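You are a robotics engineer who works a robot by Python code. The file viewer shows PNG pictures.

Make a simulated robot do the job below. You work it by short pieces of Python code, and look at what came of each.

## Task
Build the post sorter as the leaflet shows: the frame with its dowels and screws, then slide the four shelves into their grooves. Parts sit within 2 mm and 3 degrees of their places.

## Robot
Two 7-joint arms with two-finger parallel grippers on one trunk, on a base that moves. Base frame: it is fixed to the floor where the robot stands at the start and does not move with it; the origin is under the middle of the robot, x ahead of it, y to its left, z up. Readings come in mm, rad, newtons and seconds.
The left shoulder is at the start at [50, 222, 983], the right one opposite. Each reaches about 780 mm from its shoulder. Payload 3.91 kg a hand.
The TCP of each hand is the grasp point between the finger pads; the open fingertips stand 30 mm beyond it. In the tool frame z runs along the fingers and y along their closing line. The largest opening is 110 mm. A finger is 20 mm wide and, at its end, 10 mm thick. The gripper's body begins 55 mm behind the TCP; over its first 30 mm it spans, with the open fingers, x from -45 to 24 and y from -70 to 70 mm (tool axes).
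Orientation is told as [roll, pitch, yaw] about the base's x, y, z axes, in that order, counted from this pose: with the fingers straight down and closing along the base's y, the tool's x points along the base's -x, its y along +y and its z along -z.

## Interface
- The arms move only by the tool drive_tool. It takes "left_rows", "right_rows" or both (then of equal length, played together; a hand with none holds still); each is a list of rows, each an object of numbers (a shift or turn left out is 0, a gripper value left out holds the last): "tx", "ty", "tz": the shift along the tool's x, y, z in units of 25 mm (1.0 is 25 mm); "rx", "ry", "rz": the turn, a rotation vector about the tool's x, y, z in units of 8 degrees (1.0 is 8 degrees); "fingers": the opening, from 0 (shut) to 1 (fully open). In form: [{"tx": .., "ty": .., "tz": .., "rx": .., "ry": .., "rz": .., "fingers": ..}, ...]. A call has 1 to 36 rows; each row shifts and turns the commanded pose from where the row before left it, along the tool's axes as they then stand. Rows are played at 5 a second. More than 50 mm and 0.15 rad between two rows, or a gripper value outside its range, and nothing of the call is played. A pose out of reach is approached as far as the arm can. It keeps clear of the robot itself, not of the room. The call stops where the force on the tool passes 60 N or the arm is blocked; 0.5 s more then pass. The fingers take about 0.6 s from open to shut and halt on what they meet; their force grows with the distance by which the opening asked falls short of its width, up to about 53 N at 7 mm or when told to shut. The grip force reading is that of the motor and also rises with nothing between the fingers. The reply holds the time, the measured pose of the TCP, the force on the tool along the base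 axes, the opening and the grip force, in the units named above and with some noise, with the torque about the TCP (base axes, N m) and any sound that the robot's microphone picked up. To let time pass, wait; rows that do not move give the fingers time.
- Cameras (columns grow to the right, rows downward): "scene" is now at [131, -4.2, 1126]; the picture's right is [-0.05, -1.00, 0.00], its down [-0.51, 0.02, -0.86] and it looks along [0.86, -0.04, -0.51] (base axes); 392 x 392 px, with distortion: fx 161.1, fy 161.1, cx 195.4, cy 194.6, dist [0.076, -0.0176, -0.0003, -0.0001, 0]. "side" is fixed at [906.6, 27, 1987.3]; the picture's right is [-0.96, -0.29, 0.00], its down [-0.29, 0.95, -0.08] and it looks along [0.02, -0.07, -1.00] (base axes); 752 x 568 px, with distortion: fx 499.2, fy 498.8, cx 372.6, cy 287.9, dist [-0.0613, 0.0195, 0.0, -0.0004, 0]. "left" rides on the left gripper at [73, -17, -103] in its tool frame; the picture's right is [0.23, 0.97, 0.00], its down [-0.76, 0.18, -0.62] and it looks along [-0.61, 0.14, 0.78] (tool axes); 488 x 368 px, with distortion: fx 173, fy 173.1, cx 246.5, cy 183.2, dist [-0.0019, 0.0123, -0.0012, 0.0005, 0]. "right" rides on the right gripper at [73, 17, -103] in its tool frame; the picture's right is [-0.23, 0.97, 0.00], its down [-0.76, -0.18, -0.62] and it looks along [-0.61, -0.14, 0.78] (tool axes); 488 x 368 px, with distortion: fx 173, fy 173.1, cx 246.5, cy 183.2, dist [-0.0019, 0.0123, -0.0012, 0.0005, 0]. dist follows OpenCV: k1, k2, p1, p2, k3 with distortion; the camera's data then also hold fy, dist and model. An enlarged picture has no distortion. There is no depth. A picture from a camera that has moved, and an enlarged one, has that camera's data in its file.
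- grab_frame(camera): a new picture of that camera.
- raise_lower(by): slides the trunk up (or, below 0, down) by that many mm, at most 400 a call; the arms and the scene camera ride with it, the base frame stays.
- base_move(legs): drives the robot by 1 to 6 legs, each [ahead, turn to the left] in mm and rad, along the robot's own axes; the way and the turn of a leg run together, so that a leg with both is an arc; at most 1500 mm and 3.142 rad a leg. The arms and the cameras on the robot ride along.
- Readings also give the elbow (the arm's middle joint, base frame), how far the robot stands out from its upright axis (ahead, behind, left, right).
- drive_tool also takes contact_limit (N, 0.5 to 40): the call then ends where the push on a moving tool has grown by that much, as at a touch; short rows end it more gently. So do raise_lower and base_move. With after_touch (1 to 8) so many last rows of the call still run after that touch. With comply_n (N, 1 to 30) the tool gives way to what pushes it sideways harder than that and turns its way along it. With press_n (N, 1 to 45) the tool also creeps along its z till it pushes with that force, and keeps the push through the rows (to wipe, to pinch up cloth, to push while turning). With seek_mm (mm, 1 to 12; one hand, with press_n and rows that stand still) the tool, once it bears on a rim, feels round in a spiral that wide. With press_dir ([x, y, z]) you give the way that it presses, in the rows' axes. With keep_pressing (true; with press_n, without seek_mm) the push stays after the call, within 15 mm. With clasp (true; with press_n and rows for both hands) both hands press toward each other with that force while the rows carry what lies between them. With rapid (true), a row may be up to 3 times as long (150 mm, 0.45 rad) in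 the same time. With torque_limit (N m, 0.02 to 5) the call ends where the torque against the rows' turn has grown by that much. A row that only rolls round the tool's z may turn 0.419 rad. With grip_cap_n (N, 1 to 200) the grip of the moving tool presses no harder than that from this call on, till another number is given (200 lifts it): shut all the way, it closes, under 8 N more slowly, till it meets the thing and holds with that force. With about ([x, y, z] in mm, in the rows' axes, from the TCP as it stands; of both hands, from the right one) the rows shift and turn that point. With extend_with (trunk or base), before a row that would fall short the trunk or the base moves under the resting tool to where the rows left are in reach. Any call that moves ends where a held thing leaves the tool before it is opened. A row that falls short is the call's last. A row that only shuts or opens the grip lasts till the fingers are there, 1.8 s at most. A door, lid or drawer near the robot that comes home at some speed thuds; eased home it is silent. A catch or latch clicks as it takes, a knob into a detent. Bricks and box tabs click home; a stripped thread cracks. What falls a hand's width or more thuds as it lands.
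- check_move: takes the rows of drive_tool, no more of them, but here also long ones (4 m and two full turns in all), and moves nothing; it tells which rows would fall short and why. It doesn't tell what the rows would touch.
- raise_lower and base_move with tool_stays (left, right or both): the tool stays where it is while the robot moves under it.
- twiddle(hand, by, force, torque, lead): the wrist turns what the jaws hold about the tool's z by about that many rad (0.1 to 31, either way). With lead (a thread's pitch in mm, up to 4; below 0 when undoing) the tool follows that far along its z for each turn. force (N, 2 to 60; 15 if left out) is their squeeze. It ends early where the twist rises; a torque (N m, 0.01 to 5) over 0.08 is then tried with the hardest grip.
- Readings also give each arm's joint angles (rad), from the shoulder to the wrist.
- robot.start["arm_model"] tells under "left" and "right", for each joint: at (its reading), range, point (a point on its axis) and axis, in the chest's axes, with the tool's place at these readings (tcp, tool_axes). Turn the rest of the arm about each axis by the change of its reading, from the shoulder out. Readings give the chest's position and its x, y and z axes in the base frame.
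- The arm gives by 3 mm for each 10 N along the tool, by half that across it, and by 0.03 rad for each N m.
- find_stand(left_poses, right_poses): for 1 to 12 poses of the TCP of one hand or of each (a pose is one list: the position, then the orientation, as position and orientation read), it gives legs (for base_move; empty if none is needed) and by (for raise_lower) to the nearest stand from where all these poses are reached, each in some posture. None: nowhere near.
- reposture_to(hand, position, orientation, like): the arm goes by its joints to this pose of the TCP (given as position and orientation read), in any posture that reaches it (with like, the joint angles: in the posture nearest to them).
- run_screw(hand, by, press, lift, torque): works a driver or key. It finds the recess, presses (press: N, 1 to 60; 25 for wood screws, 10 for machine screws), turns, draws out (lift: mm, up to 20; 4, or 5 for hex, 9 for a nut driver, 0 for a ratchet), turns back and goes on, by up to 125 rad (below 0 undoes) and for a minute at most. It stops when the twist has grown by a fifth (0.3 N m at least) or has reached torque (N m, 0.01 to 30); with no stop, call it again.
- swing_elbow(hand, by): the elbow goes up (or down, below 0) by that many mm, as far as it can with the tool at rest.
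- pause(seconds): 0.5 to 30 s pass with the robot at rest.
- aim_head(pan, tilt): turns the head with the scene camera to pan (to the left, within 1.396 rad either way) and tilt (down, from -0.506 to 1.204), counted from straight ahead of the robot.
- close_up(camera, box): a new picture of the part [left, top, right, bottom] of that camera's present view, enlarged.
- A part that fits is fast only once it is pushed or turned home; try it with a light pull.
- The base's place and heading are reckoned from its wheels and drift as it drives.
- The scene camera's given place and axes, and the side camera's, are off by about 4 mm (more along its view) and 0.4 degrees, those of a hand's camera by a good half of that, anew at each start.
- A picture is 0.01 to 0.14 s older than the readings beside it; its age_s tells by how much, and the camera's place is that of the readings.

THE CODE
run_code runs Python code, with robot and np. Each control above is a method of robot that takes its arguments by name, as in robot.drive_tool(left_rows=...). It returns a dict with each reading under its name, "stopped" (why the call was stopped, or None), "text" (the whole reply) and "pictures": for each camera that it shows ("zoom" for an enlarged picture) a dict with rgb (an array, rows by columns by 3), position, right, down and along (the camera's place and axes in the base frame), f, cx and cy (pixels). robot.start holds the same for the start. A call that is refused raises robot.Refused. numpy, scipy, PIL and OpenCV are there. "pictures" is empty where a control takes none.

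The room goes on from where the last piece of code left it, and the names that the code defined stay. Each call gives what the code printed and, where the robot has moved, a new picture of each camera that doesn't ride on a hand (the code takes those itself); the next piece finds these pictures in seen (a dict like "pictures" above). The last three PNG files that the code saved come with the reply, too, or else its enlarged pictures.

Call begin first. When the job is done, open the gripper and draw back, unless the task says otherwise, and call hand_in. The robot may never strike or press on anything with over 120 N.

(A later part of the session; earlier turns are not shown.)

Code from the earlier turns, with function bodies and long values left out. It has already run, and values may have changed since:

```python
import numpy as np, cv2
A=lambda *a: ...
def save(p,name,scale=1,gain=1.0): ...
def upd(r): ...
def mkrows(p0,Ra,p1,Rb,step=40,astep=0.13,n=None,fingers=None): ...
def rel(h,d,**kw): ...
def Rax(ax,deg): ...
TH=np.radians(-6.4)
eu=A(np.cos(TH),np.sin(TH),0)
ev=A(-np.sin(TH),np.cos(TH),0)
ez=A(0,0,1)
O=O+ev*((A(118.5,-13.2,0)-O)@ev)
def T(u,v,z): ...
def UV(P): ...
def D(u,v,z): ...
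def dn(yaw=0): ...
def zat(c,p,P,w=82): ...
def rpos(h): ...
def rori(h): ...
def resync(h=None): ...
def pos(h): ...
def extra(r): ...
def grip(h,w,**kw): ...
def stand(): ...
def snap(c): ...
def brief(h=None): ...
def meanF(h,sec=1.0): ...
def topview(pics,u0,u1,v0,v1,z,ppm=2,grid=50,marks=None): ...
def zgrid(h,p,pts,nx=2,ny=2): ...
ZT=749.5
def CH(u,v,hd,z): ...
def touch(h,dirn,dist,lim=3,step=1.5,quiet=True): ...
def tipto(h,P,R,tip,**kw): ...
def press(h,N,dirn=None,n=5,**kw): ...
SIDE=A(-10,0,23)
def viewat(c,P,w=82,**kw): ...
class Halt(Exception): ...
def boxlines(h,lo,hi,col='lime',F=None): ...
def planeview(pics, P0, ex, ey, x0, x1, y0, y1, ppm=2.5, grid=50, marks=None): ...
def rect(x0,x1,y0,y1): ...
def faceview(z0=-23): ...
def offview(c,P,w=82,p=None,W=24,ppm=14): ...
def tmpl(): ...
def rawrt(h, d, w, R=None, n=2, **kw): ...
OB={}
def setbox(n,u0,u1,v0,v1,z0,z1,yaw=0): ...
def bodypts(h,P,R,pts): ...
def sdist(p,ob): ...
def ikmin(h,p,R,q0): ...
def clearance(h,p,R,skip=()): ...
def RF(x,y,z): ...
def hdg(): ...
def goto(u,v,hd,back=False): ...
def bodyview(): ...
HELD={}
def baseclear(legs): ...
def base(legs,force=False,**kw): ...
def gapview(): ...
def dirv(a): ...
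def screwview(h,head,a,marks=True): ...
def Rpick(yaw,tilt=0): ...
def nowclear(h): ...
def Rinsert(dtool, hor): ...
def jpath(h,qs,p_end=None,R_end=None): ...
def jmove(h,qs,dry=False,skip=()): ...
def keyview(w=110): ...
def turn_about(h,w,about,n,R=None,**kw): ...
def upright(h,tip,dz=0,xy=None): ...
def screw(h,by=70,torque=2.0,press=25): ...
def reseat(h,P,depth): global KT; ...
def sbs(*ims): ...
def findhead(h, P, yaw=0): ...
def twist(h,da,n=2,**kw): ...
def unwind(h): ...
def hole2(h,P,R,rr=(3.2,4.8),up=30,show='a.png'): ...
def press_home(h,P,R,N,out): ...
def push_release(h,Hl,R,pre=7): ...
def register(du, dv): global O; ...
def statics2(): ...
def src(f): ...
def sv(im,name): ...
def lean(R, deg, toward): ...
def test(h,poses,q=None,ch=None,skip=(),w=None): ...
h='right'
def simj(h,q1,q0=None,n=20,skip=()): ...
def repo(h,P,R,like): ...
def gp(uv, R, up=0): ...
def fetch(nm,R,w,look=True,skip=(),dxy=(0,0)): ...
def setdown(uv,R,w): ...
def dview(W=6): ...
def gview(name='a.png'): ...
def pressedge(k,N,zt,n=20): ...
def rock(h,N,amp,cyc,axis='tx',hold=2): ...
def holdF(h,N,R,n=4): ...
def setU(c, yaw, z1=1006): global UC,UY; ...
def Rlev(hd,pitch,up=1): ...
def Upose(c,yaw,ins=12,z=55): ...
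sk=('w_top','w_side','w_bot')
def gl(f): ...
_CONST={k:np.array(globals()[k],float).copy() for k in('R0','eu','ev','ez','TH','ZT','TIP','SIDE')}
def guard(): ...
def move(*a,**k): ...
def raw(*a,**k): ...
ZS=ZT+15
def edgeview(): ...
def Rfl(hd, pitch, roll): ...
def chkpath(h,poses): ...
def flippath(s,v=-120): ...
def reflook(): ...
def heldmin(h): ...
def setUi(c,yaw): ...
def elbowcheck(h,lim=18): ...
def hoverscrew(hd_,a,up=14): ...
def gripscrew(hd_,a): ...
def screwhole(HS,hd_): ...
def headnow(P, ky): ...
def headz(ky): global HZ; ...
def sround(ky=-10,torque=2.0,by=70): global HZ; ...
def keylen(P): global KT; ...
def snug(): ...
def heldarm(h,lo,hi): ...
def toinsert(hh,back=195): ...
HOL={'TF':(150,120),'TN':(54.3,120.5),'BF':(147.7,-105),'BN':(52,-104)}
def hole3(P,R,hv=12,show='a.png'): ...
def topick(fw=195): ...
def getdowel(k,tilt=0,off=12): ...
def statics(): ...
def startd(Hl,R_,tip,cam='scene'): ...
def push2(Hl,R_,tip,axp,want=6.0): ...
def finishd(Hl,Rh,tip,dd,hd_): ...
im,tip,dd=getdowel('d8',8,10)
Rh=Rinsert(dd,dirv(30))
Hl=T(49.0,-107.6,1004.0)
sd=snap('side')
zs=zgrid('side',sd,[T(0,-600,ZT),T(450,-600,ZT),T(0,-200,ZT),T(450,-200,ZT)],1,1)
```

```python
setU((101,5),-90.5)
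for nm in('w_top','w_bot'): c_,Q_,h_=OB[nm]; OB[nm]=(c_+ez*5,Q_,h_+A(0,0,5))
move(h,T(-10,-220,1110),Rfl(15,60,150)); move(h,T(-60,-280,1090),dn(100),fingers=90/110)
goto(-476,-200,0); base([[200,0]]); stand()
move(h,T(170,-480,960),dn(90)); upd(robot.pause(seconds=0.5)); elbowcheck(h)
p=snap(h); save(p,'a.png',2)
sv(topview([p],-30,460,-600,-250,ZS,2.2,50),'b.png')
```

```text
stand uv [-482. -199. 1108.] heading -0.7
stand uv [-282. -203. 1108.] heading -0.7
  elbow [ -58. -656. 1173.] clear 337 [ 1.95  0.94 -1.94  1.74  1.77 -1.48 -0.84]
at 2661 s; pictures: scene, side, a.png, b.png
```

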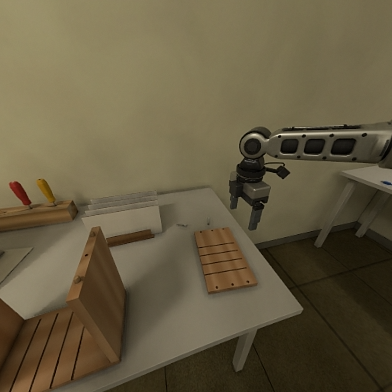

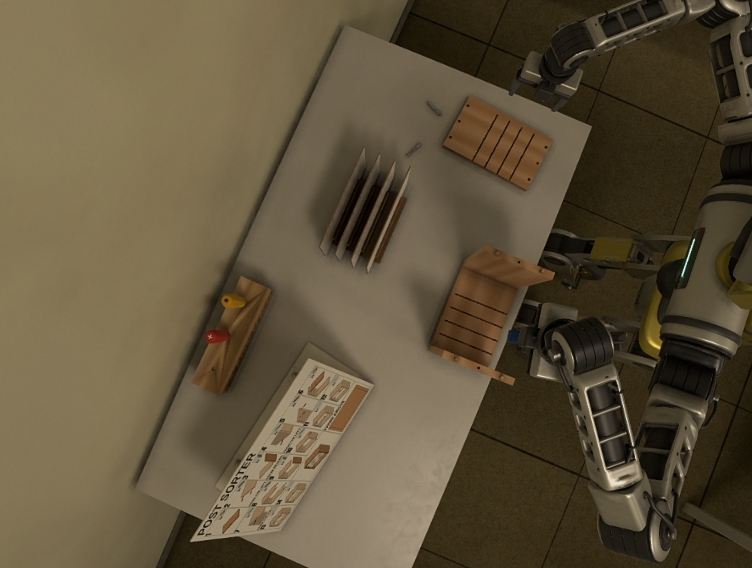

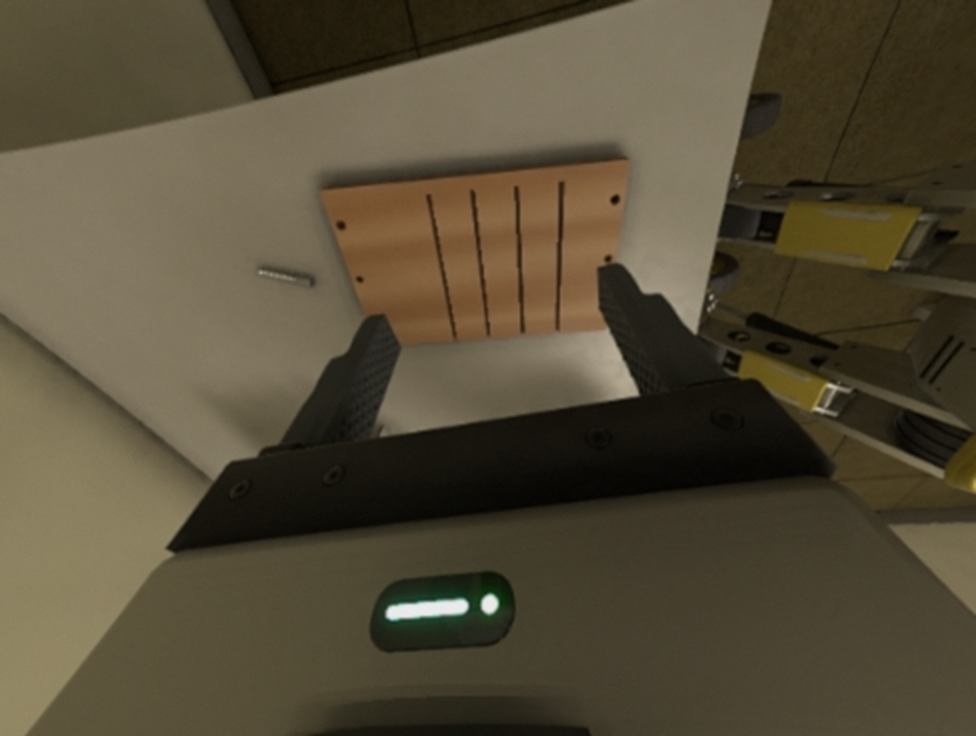

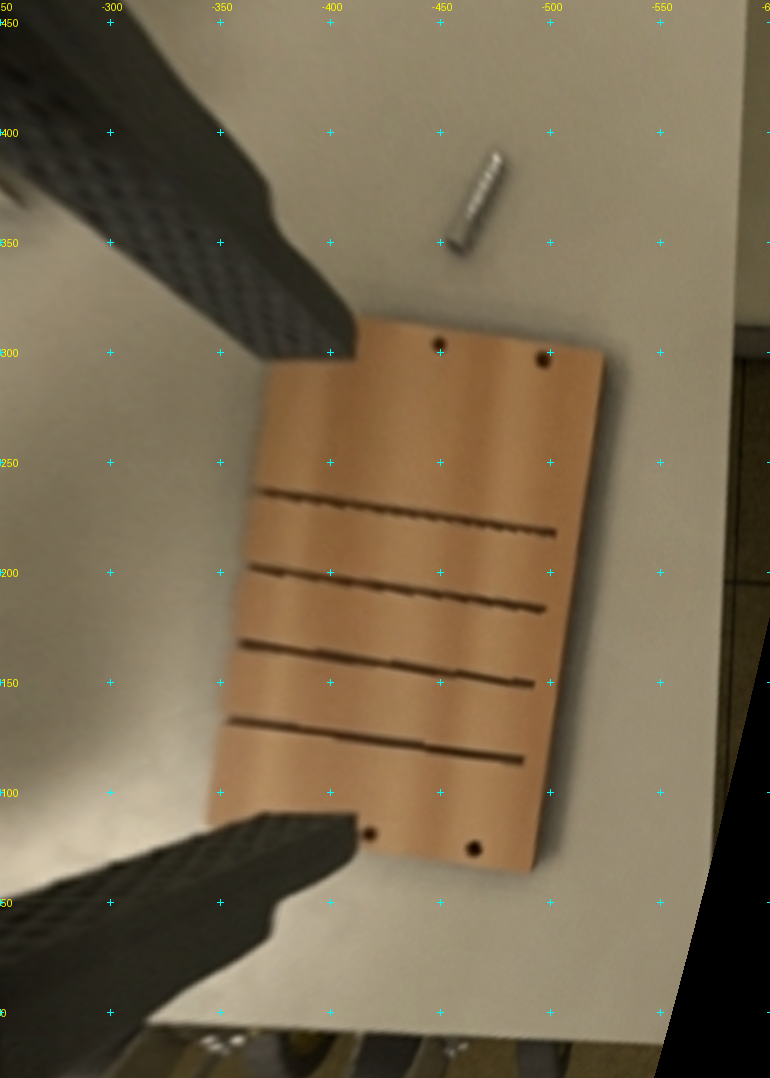

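```python
def register2(dth,mapuv,seenuv):
    global TH,eu,ev,O
    Pb=T(*seenuv,0); Q_=Rax(ez,dth); eu=Q_@eu; ev=Q_@ev; TH=TH+np.radians(dth); O=Pb-eu*mapuv[0]-ev*mapuv[1]
    for k in('eu','ev','TH'): _CONST[k]=np.array(globals()[k],float).copy()
    statics()
def setUd(c,yaw):
    setU(c,yaw,1015)
SB=[(210,-429),-5.7]
register2(-2.3,(210,-429),(192.4,-433.6)); setUd((103,9),-90); stand()
sv(topview([p],-30,460,-600,-250,ZT,2.2,50),'b.png')
piv=T(210,-429,0)-dirv(-5.7)*120
def pushpose(a,gap=0,along=167,z=33):   # a: direction of the long axis
    return piv+dirv(a)*along-dirv(a+90)*(75+10+gap)+ez*(ZT+z), dn(a+90)
pl_=[(pushpose(-5.7,12,z=90))]+[pushpose(a) for a in(-5.7,15,35,60,90)]
test(h,pl_,skip=('sideB',)); chkpath(h,pl_)
```

```text
stand uv [-273. -217. 1108.] heading 1.6
[ 247. -530.  840.] q [ 1.4   0.89 -1.57  1.36  1.49 -1.42 -0.96] err 0.0 marg 0.52 sw 480 elb [ -11. -651. 1074.] {}
[ 248. -518.  782.] q [ 1.24  0.82 -1.5   1.29  1.4  -1.35 -0.96] err 0.0 marg 0.66 sw 492 elb [  -6. -637. 1040.] {}
[ 274. -456.  782.] q [ 1.27  0.64 -1.51  1.17  1.39 -1.37 -1.26] err 0.0 marg 0.64 sw 510 elb [  27. -592. 1035.] {}
[ 276. -391.  782.] q [ 1.29  0.5  -1.54  1.15  1.39 -1.37 -1.49] err 0.0 marg 0.64 sw 514 elb [  47. -555. 1033.] {}
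[ 248. -315.  782.] q [ 1.31  0.39 -1.6   1.24  1.38 -1.37 -1.71] err 0.0 marg 0.64 sw 500 elb [  58. -524. 1034.] {}
[ 176. -250.  782.] q [ 1.33  0.33 -1.69  1.5   1.35 -1.36 -1.91] err 0.0 marg 0.64 sw 456 elb [  64. -508. 1037.] {}
7 every row is in reach
at 2661 s; pictures: scene, side, b.png
```

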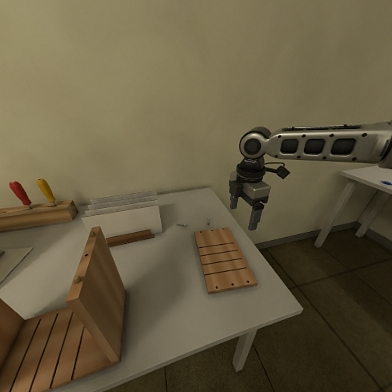

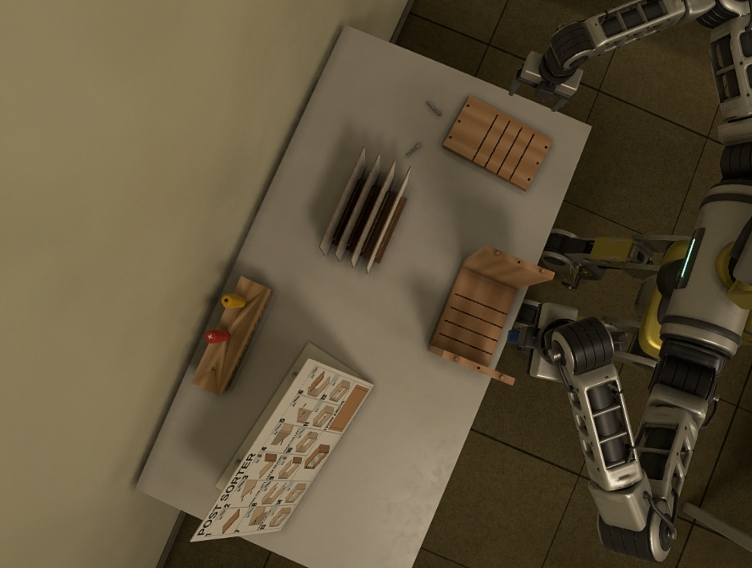

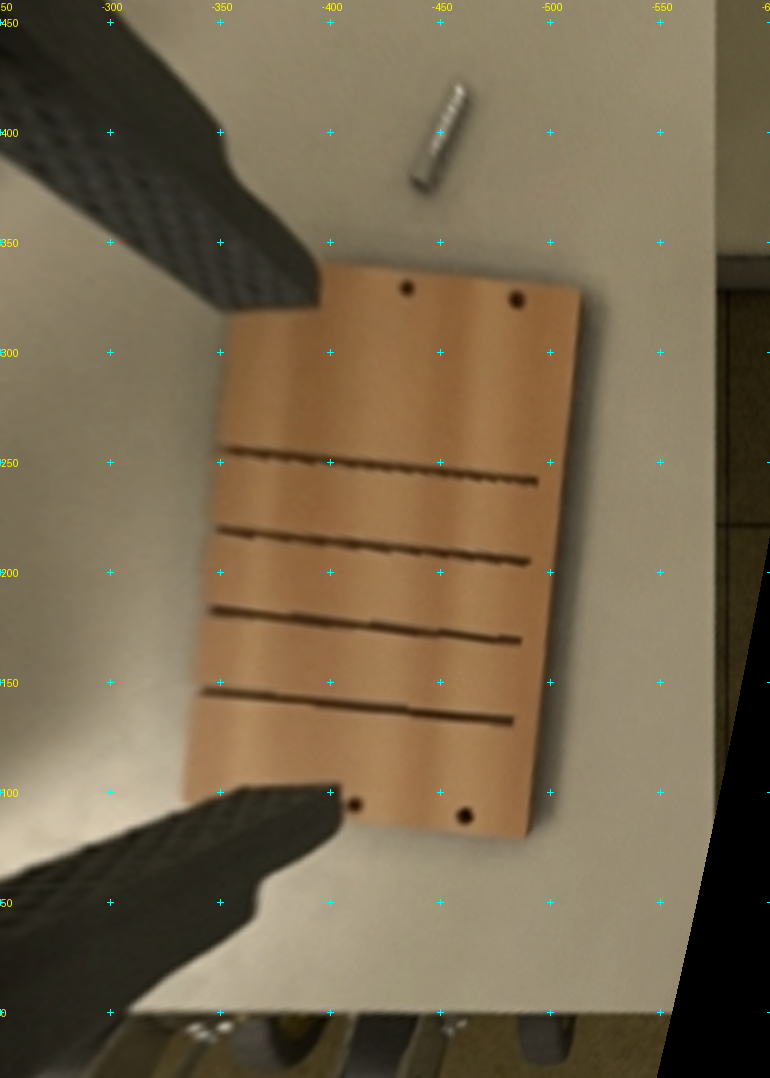

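```python
SB=None; statics()
move(h,*pushpose(-5.7,12,z=80)); move(h,*pushpose(-5.7,10,z=33.5),step=10,contact_limit=3)
move(h,*pushpose(-5.7,0,z=33.5),step=3)
for a in np.arange(2,45,8):
    move(h,*pushpose(a,0,z=33.5),step=7,astep=0.04); 
print(meanF(h,0.5)); p=snap(h); save(p,'a.png',2)
def rectB(c,a): return [UV(T(*c,0)+dirv(a)*x+dirv(a+90)*y)[:2] for x,y in[(-120,-75),(120,-75),(120,75),(-120,75),(-120,-75)]]
sc=snap('scene'); sv(topview([sc,zat('scene',sc,T(180,-350,ZS),160)],-30,400,-560,-150,ZS,2,50,marks=[rectB(UV(piv+dirv(a)*120)[:2],a)]),'b.png')
```

```text
[-0.33 -0.18  0.2 ]
at 2673 s; pictures: scene, side, a.png, b.png
```

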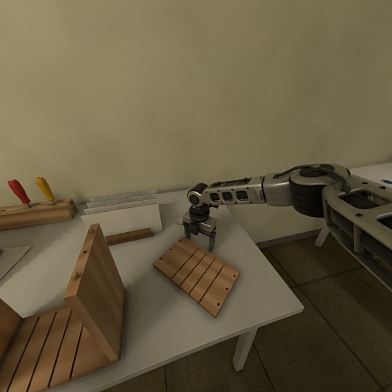

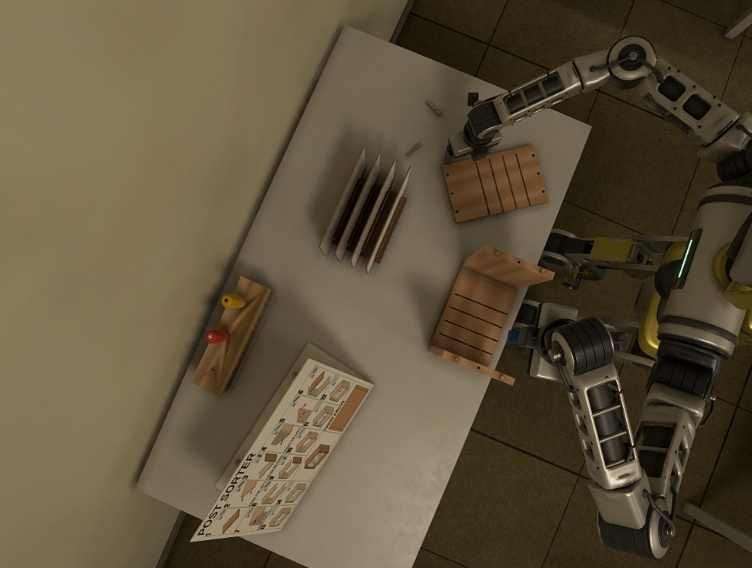

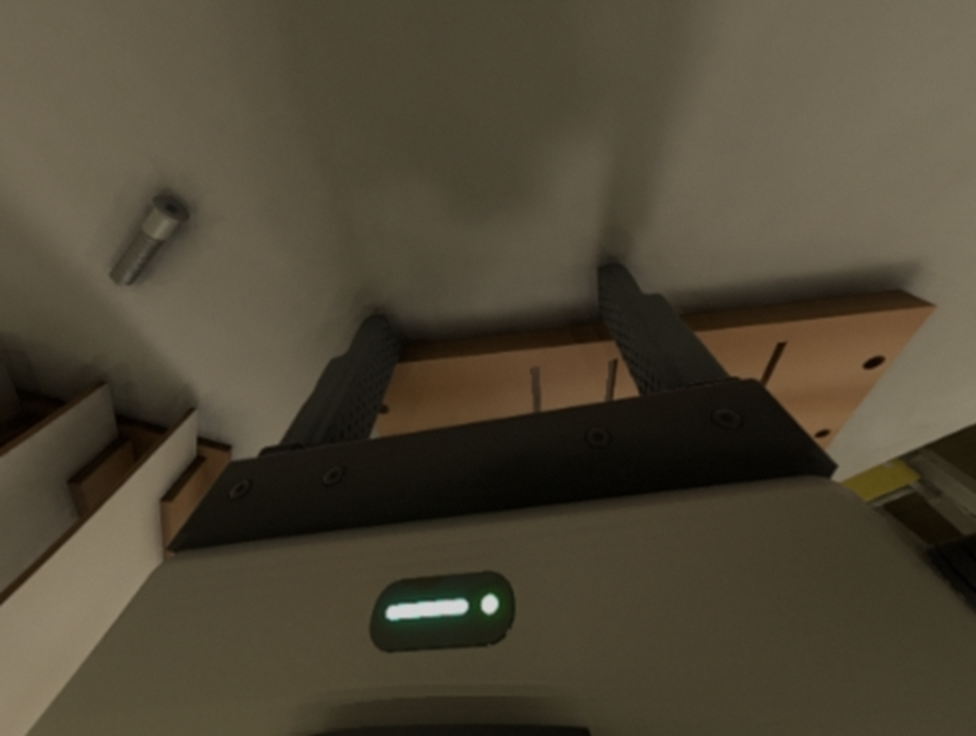

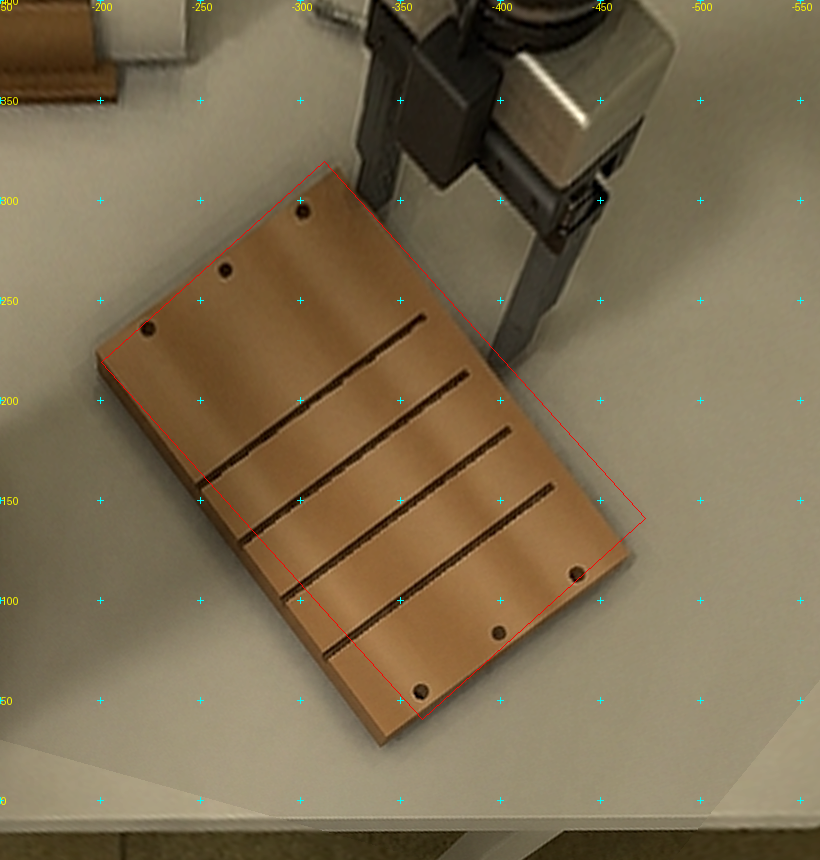

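```python
for a in (50,58,66,74):
    move(h,*pushpose(a,0,z=33.5),step=7,astep=0.04)
def Bview(c=None,a=None):
    sc=snap('scene'); sv(topview([sc,zat('scene',sc,T(110,-290,ZS),190)],-80,330,-500,-80,ZS,2,50,marks=[rectB(c,a)] if c is not None else None),'b.png')
Bview(UV(piv+dirv(a)*120)[:2],a)
```

```text
at 2678 s; pictures: scene, side, b.png
```

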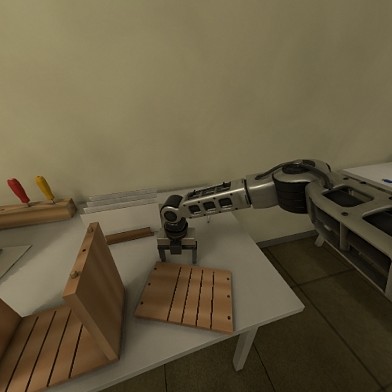

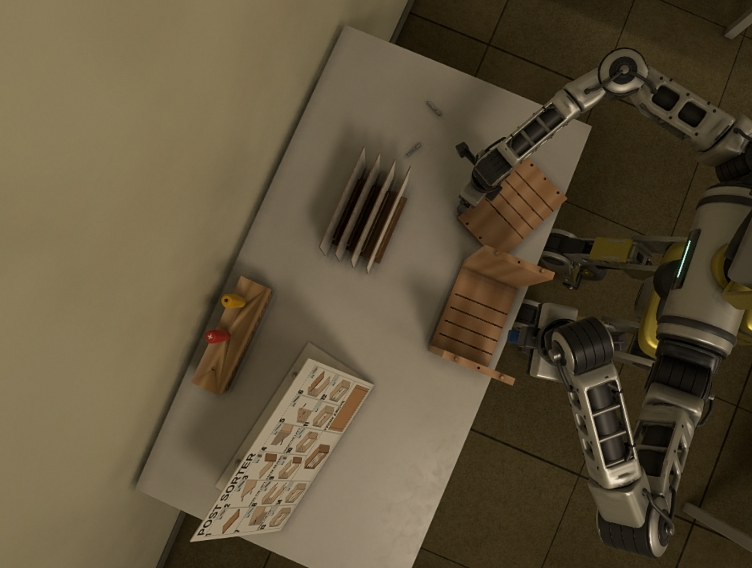

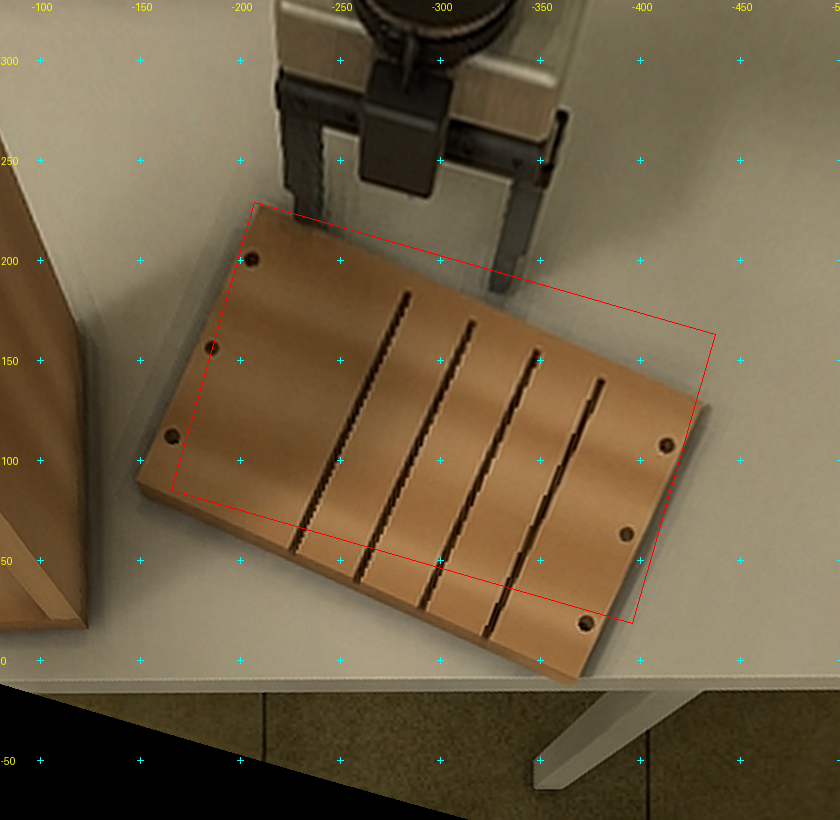

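```python
import inspect
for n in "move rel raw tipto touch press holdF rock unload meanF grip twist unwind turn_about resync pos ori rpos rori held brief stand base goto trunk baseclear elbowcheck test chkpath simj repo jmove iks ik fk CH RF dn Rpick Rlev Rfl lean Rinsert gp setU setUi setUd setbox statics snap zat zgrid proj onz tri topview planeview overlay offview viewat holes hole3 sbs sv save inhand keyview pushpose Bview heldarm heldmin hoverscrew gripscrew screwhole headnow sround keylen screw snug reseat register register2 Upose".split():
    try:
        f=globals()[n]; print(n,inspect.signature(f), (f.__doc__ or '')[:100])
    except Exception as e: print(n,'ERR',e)
print(OB)
brief()
```

```text
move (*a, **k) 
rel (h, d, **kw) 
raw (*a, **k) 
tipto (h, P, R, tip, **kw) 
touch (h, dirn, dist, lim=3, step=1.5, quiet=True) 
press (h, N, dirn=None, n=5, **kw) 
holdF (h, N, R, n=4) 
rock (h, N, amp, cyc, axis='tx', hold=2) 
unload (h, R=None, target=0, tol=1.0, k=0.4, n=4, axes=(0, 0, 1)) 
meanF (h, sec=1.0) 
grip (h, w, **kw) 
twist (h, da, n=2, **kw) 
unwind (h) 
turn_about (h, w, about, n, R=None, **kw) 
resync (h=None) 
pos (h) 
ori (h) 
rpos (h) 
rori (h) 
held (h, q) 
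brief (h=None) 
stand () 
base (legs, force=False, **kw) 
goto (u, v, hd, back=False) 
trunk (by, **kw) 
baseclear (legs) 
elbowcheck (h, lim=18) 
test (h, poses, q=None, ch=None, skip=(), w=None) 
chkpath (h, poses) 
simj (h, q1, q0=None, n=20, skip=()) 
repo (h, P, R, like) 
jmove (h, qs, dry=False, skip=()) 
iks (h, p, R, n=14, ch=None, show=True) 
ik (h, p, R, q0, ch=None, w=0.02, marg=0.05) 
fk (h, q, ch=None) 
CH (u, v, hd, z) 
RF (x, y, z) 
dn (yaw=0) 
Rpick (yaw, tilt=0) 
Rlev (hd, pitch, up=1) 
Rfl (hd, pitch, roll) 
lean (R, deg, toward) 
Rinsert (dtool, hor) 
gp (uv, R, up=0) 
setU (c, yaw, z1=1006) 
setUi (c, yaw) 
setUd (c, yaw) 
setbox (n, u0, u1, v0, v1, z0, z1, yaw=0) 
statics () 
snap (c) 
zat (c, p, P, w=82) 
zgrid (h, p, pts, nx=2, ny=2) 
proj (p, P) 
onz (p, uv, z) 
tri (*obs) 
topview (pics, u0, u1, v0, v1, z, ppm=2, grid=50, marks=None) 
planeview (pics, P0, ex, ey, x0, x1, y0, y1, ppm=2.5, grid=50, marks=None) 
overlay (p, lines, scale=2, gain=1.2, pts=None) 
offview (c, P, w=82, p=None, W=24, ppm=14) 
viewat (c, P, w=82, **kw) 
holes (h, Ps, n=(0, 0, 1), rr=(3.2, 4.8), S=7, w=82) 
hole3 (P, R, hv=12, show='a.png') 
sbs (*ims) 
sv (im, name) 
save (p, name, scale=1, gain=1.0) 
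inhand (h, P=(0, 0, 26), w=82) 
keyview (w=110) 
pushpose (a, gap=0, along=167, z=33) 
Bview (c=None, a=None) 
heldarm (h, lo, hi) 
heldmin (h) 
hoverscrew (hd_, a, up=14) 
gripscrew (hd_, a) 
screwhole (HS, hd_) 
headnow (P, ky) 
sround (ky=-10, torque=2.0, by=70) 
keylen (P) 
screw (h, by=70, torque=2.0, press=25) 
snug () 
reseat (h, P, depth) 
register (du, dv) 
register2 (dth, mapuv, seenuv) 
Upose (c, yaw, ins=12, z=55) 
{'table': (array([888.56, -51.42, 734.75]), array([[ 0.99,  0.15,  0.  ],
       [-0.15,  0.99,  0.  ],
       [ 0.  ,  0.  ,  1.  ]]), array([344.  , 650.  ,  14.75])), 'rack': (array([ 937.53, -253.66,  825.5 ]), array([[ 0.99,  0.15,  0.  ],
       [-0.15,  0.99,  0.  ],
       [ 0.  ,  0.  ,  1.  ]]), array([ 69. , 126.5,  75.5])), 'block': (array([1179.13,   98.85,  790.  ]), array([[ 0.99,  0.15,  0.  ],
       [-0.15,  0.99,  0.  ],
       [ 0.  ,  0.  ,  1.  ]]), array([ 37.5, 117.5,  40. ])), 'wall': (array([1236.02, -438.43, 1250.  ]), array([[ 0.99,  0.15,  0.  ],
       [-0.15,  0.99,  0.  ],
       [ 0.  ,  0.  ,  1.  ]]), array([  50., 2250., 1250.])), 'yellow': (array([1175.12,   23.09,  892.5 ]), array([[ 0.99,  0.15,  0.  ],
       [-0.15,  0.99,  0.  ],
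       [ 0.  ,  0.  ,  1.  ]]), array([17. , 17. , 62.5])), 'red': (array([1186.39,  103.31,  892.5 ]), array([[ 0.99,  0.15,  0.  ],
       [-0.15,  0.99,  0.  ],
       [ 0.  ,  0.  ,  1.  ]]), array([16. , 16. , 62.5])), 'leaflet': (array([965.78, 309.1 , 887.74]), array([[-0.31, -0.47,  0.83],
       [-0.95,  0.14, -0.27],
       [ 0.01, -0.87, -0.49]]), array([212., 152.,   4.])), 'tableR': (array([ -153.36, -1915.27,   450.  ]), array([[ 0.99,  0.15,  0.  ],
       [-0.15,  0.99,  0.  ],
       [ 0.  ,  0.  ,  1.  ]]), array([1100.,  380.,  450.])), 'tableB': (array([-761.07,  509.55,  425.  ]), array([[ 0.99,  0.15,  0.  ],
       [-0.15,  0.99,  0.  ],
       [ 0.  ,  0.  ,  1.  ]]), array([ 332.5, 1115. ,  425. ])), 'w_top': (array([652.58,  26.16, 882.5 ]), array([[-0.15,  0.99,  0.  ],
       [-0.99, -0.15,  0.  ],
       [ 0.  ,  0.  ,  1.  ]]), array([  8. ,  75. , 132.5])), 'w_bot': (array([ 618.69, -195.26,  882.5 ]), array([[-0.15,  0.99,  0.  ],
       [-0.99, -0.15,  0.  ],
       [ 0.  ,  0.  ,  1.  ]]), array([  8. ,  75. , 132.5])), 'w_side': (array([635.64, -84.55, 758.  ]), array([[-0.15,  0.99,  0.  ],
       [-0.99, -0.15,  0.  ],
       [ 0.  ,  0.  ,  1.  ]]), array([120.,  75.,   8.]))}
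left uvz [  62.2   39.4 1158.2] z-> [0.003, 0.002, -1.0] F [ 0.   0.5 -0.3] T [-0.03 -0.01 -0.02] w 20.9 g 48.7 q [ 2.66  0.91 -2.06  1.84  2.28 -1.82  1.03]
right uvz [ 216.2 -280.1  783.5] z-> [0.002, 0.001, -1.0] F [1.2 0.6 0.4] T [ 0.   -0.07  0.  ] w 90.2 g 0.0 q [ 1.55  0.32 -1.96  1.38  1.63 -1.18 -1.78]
at 2678 s; pictures: none, as the robot has not moved
```

```python
import dis
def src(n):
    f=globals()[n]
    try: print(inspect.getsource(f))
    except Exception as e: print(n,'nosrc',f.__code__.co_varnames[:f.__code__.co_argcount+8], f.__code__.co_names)
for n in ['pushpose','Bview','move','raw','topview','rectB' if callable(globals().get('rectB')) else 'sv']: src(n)
print(piv)
p=snap('scene'); 
im=topview([p],-60,340,-520,180,ZS,ppm=2)
print(type(im))
sv(im,'a.png'); save(p,'b.png',2)
```

```text
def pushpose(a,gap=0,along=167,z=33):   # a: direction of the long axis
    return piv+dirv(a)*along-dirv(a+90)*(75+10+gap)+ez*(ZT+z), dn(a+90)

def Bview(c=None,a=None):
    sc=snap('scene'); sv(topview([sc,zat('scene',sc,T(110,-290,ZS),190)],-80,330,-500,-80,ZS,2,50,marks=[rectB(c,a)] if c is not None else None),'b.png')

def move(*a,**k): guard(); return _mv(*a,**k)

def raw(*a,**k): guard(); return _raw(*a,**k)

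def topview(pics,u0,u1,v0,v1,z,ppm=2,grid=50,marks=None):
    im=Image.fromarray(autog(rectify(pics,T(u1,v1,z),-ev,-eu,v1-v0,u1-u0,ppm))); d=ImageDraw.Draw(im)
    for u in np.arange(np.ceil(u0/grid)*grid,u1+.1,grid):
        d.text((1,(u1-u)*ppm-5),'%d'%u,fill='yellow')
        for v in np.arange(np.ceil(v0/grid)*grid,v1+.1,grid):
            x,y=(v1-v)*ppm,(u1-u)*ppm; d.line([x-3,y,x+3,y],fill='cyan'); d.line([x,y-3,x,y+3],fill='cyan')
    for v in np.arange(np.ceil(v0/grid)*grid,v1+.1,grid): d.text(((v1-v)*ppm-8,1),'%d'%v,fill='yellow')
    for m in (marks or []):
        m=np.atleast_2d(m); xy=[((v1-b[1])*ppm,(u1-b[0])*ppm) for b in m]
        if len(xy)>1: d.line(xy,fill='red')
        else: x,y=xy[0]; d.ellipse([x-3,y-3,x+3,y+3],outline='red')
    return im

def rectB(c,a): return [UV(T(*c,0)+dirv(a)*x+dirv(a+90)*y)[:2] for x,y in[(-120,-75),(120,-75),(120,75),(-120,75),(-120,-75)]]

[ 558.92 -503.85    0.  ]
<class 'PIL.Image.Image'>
at 2678 s; pictures: a.png, b.png
```

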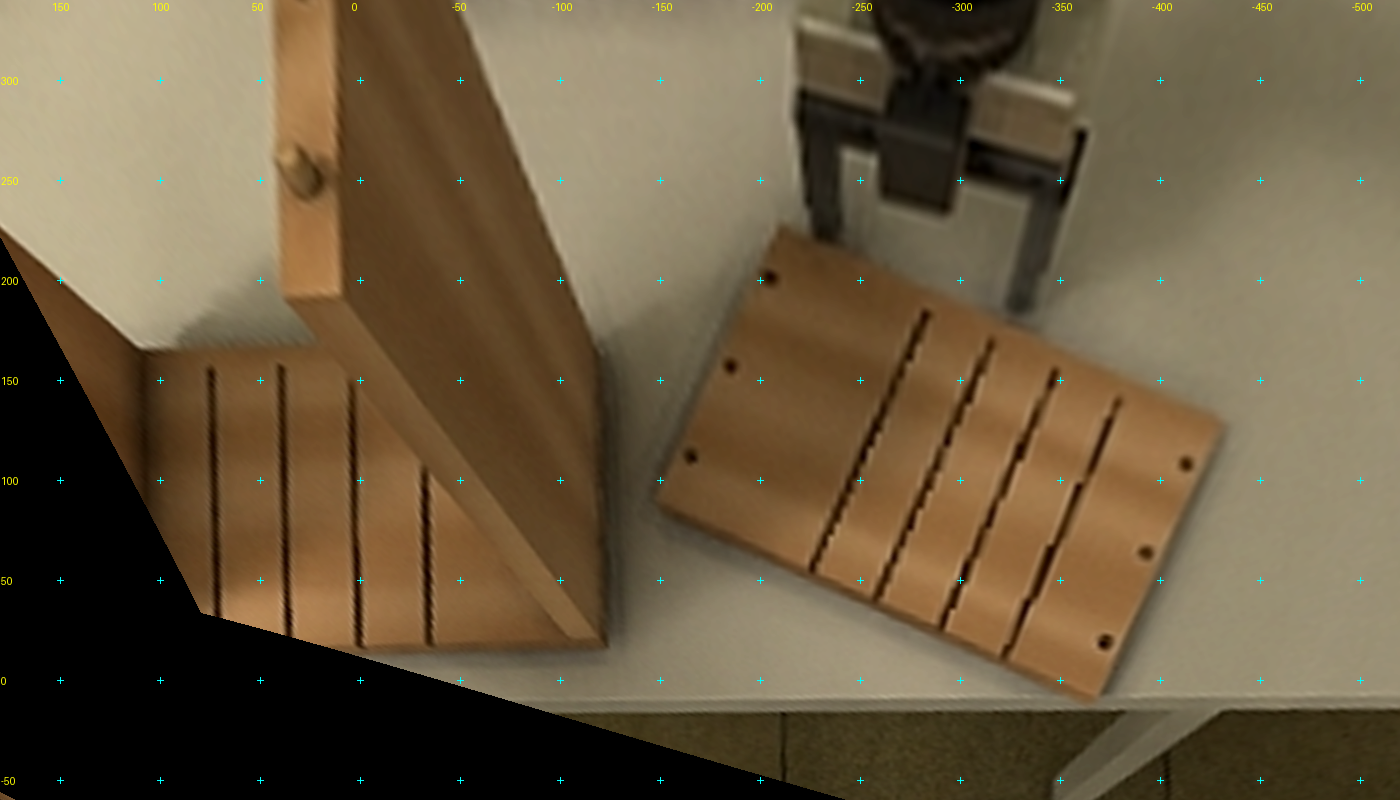

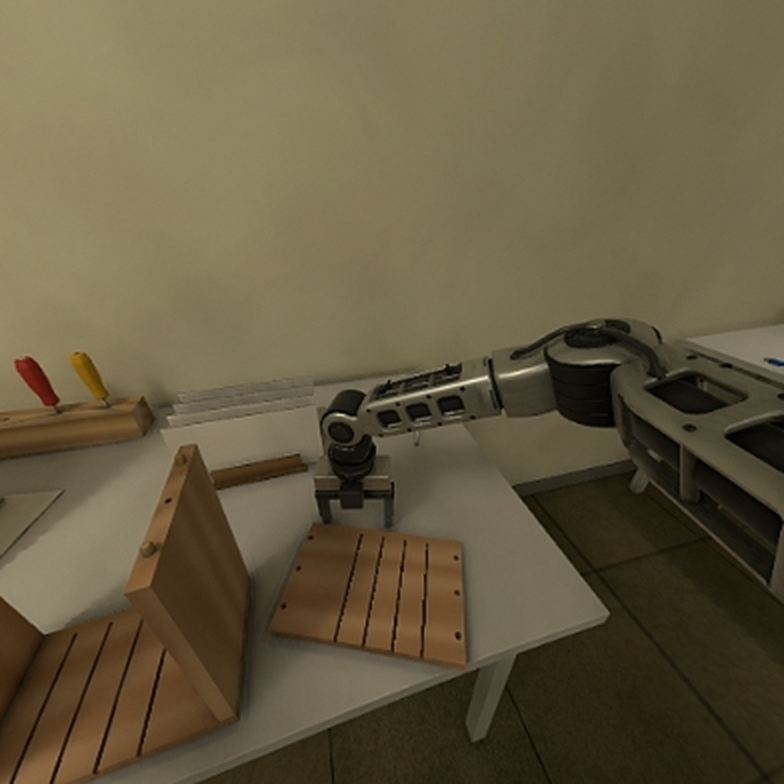

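```python
h='right'; l='left'
rel(h,-dirv(164)*6)
rel(h,ez*35)
Pc=T(125,-300,ZS+30+18)
test(h,[(Pc,dn(164)),(T(125,-380,ZS+30),dn(164))])
move(h,Pc,dn(164))
print(touch(h,-ez,26,lim=3)); brief(h)
press(h,10,n=4)
t=rori(h).T@D(0,-3,0)/25
r=upd(robot.drive_tool(right_rows=[dict(tx=float(t[0]),ty=float(t[1]))]*10,press_n=10)); resync(h); print(r['stopped'],extra(r)); brief(h)
Bview()
```

```text
[ 125. -300.  812.] q [ 1.43  0.55 -1.75  1.86  1.39 -1.37 -1.5 ] err 0.0 marg 0.64 sw 382 elb [  47. -571. 1064.] {}
[ 125. -380.  794.] q [ 1.32  0.81 -1.67  1.93  1.31 -1.37 -1.68] err 0.0 marg 0.59 sw 367 elb [   1. -633. 1047.] {}
True
right uvz [ 125.9 -300.4  795.5] z-> [0.002, 0.002, -1.0] F [-0.5  0.5  0.7] T [-0.02  0.04 -0.03] w 90.2 g 0.1 q [ 1.62  0.49 -2.02  1.84  1.5  -1.15 -1.48]
press [ 125.9 -300.3  795.4] F [ 0.7 -2.2  8.7] None []
None []
right uvz [ 125.3 -327.4  794.7] z-> [0.002, 0.0, -1.0] F [-0.1  4.1  9.5] T [-0.16  0.12 -0.11] w 89.8 g 0.0 q [ 1.63  0.57 -2.04  1.88  1.48 -1.14 -1.52]
at 2687 s; pictures: scene, side, b.png
```

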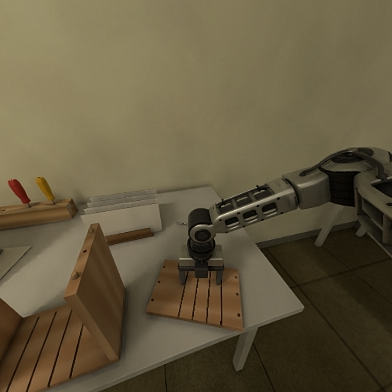

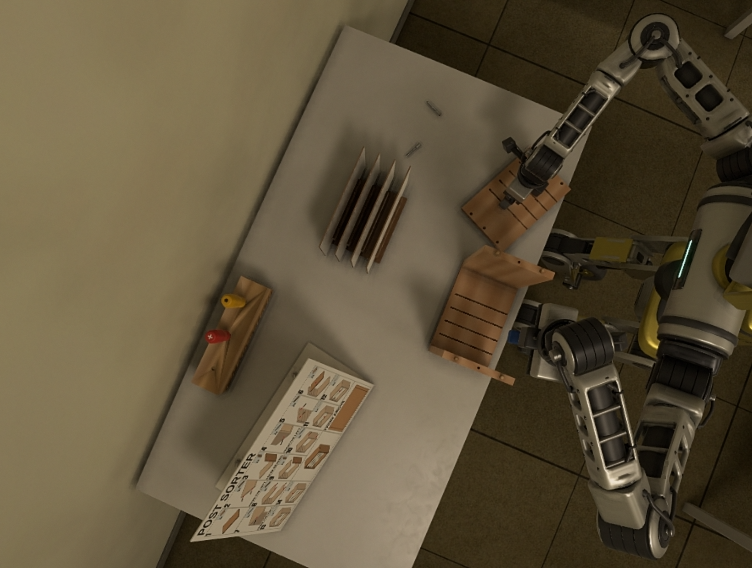

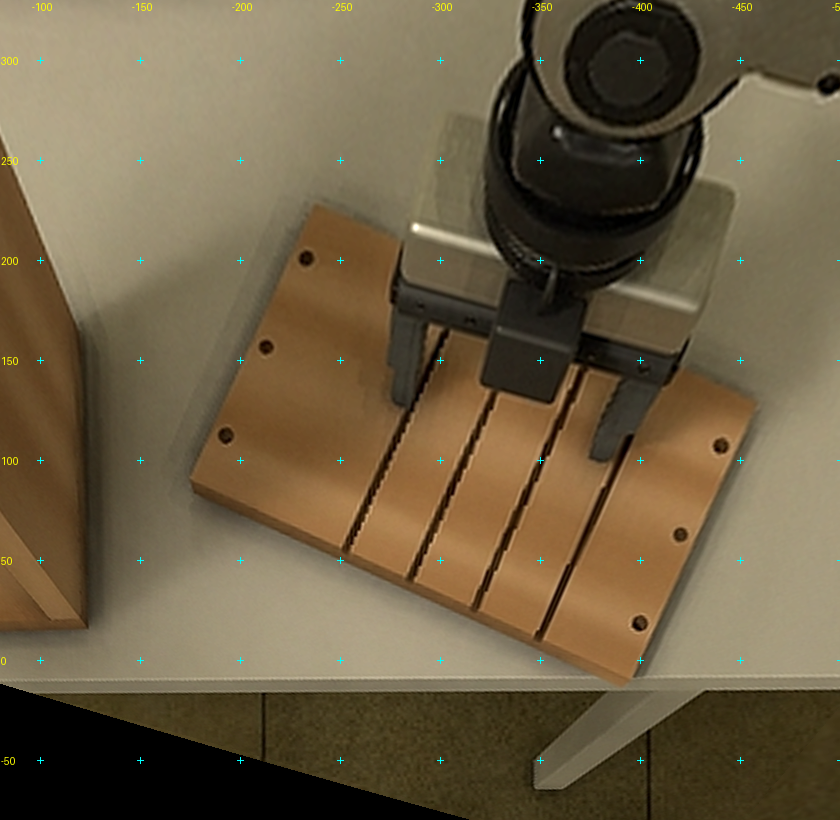

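```python
p0,R0_=rpos(h),rori(h)
P1=T(112,-378,0); P1[2]=p0[2]
test(h,[(P1,dn(186))])
rows=mkrows(p0,R0_,P1,dn(186),n=20)
r=upd(robot.drive_tool(right_rows=rows,press_n=10)); resync(h); print(r['stopped'],extra(r)); brief(h)
def Bview(c=None,a=None,v0=-560,v1=-100):
    sc=snap('scene'); sv(topview([sc,zat('scene',sc,T(80,(v0+v1)/2,ZS),200)],-100,280,v0,v1,ZS,2,50,marks=[rectB(c,a)] if c is not None else None),'b.png')
Bview()
```

```text
[ 112. -378.  795.] q [ 1.37  0.82 -1.73  1.99  1.32 -1.35 -2.01] err 0.0 marg 0.52 sw 353 elb [   1. -636. 1053.] {}
None []
right uvz [ 113.1 -379.7  794.5] z-> [-0.002, 0.001, -1.0] F [-0.7  2.7 11. ] T [ 0.07 -0.07 -0.01] w 90.1 g 0.0 q [ 1.66  0.75 -2.08  1.98  1.45 -1.13 -1.98]
at 2692 s; pictures: scene, side, b.png
```

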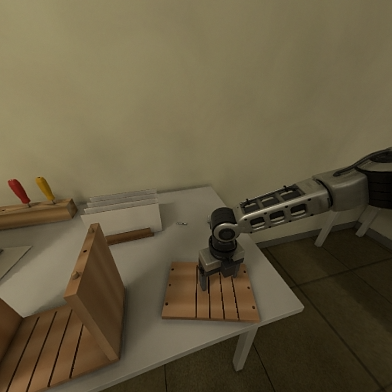

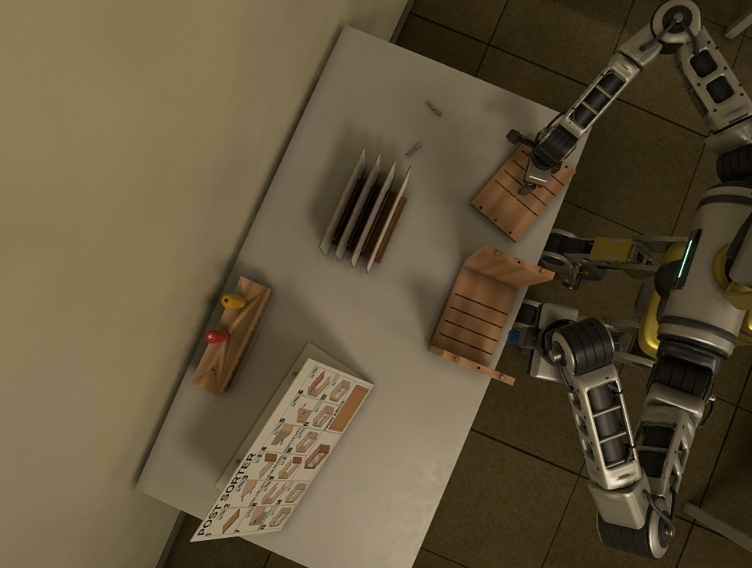

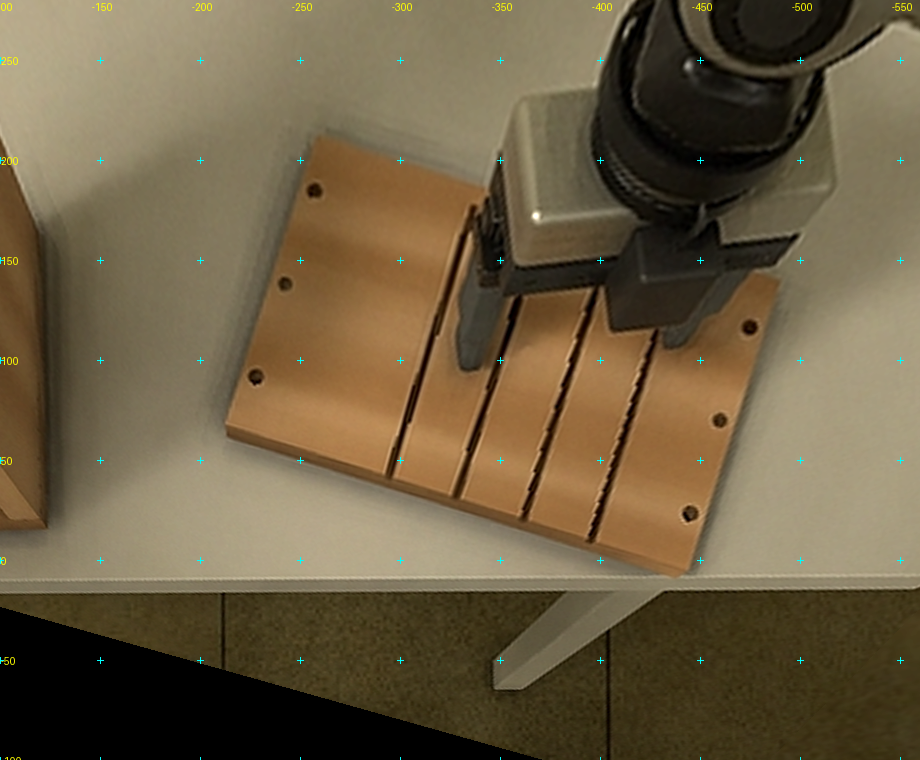

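```python
rel(h,ez*25); grip(h,100)
test(h,[(T(240,-318,822),dn(180)),(T(240,-318,ZT+33.5),dn(180)),(T(111,-325,ZT+33.5),dn(180))])
move(h,T(240,-318,822),dn(180))
r=move(h,T(240,-318,ZT+34),dn(180),contact_limit=4); brief(h)
r=move(h,T(150,-320,ZT+34),dn(180),step=5,contact_limit=8); brief(h)
Bview()
```

```text
!err right [-0.76 -0.32 -4.3 ] 0.009
[ 240. -318.  822.] q [ 1.44  0.44 -1.67  1.37  1.49 -1.4  -2.18] err 0.0 marg 0.60 sw 480 elb [  62. -540. 1062.] {}
[ 240. -318.  783.] q [ 1.35  0.42 -1.65  1.31  1.41 -1.36 -2.2 ] err 0.0 marg 0.65 sw 488 elb [  59. -534. 1036.] {}
[ 111. -325.  783.] q [ 1.33  0.64 -1.72  1.92  1.29 -1.37 -1.79] err 0.0 marg 0.59 sw 368 elb [  31. -595. 1037.] {}
right uvz [ 240.8 -318.6  783.9] z-> [0.004, -0.004, -1.0] F [ 0.4 -1.2 -0.7] T [-0.03 -0.02 -0.01] w 100.1 g 0.0 q [ 1.55  0.38 -1.96  1.32  1.65 -1.18 -2.18]
right uvz [ 149.3 -321.1  782.4] z-> [0.008, -0.002, -1.0] F [ 1.  -0.4  0.1] T [-0.01  0.01  0.  ] w 100.1 g 0.5 q [ 1.61  0.52 -2.04  1.77  1.51 -1.13 -1.86]
at 2700 s; pictures: scene, side, b.png
```

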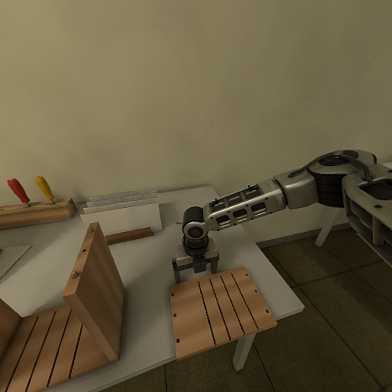

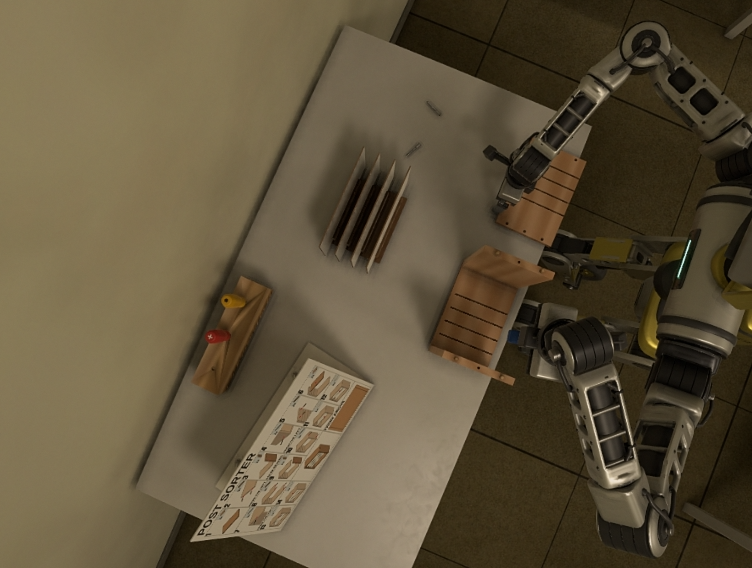

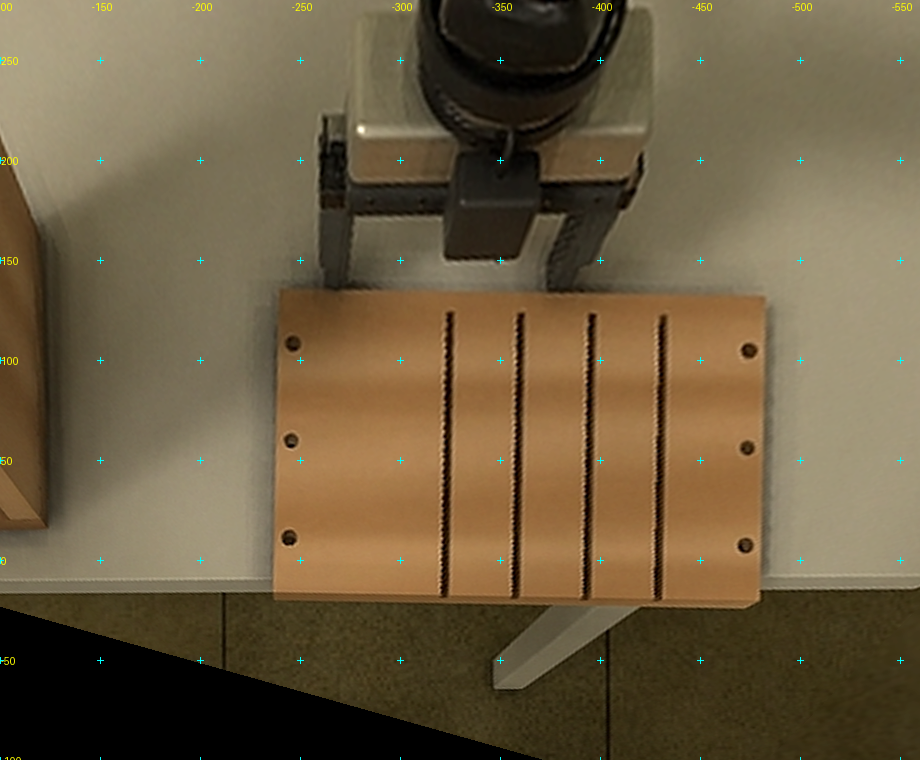

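```python
r=move(h,T(111,-321,ZT+34),dn(180.5),step=3,contact_limit=8); brief(h)
rel(h,eu*8); rel(h,ez*60)
Bview()
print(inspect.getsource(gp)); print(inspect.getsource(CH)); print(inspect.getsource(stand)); print(HELD); print(SIDE)
stand()
```

```text
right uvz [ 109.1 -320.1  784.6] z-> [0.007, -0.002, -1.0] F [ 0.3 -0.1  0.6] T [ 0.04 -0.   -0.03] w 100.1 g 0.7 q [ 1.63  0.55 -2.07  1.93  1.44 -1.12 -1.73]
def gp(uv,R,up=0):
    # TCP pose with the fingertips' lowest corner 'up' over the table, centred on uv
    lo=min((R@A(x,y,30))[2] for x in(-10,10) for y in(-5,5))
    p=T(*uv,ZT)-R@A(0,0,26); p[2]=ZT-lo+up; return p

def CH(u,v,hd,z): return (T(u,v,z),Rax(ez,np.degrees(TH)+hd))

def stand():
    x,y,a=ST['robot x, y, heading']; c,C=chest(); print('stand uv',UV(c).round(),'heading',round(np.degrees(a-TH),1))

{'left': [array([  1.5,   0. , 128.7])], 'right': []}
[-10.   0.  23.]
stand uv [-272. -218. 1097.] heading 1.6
at 2705 s; pictures: scene, side, b.png
```

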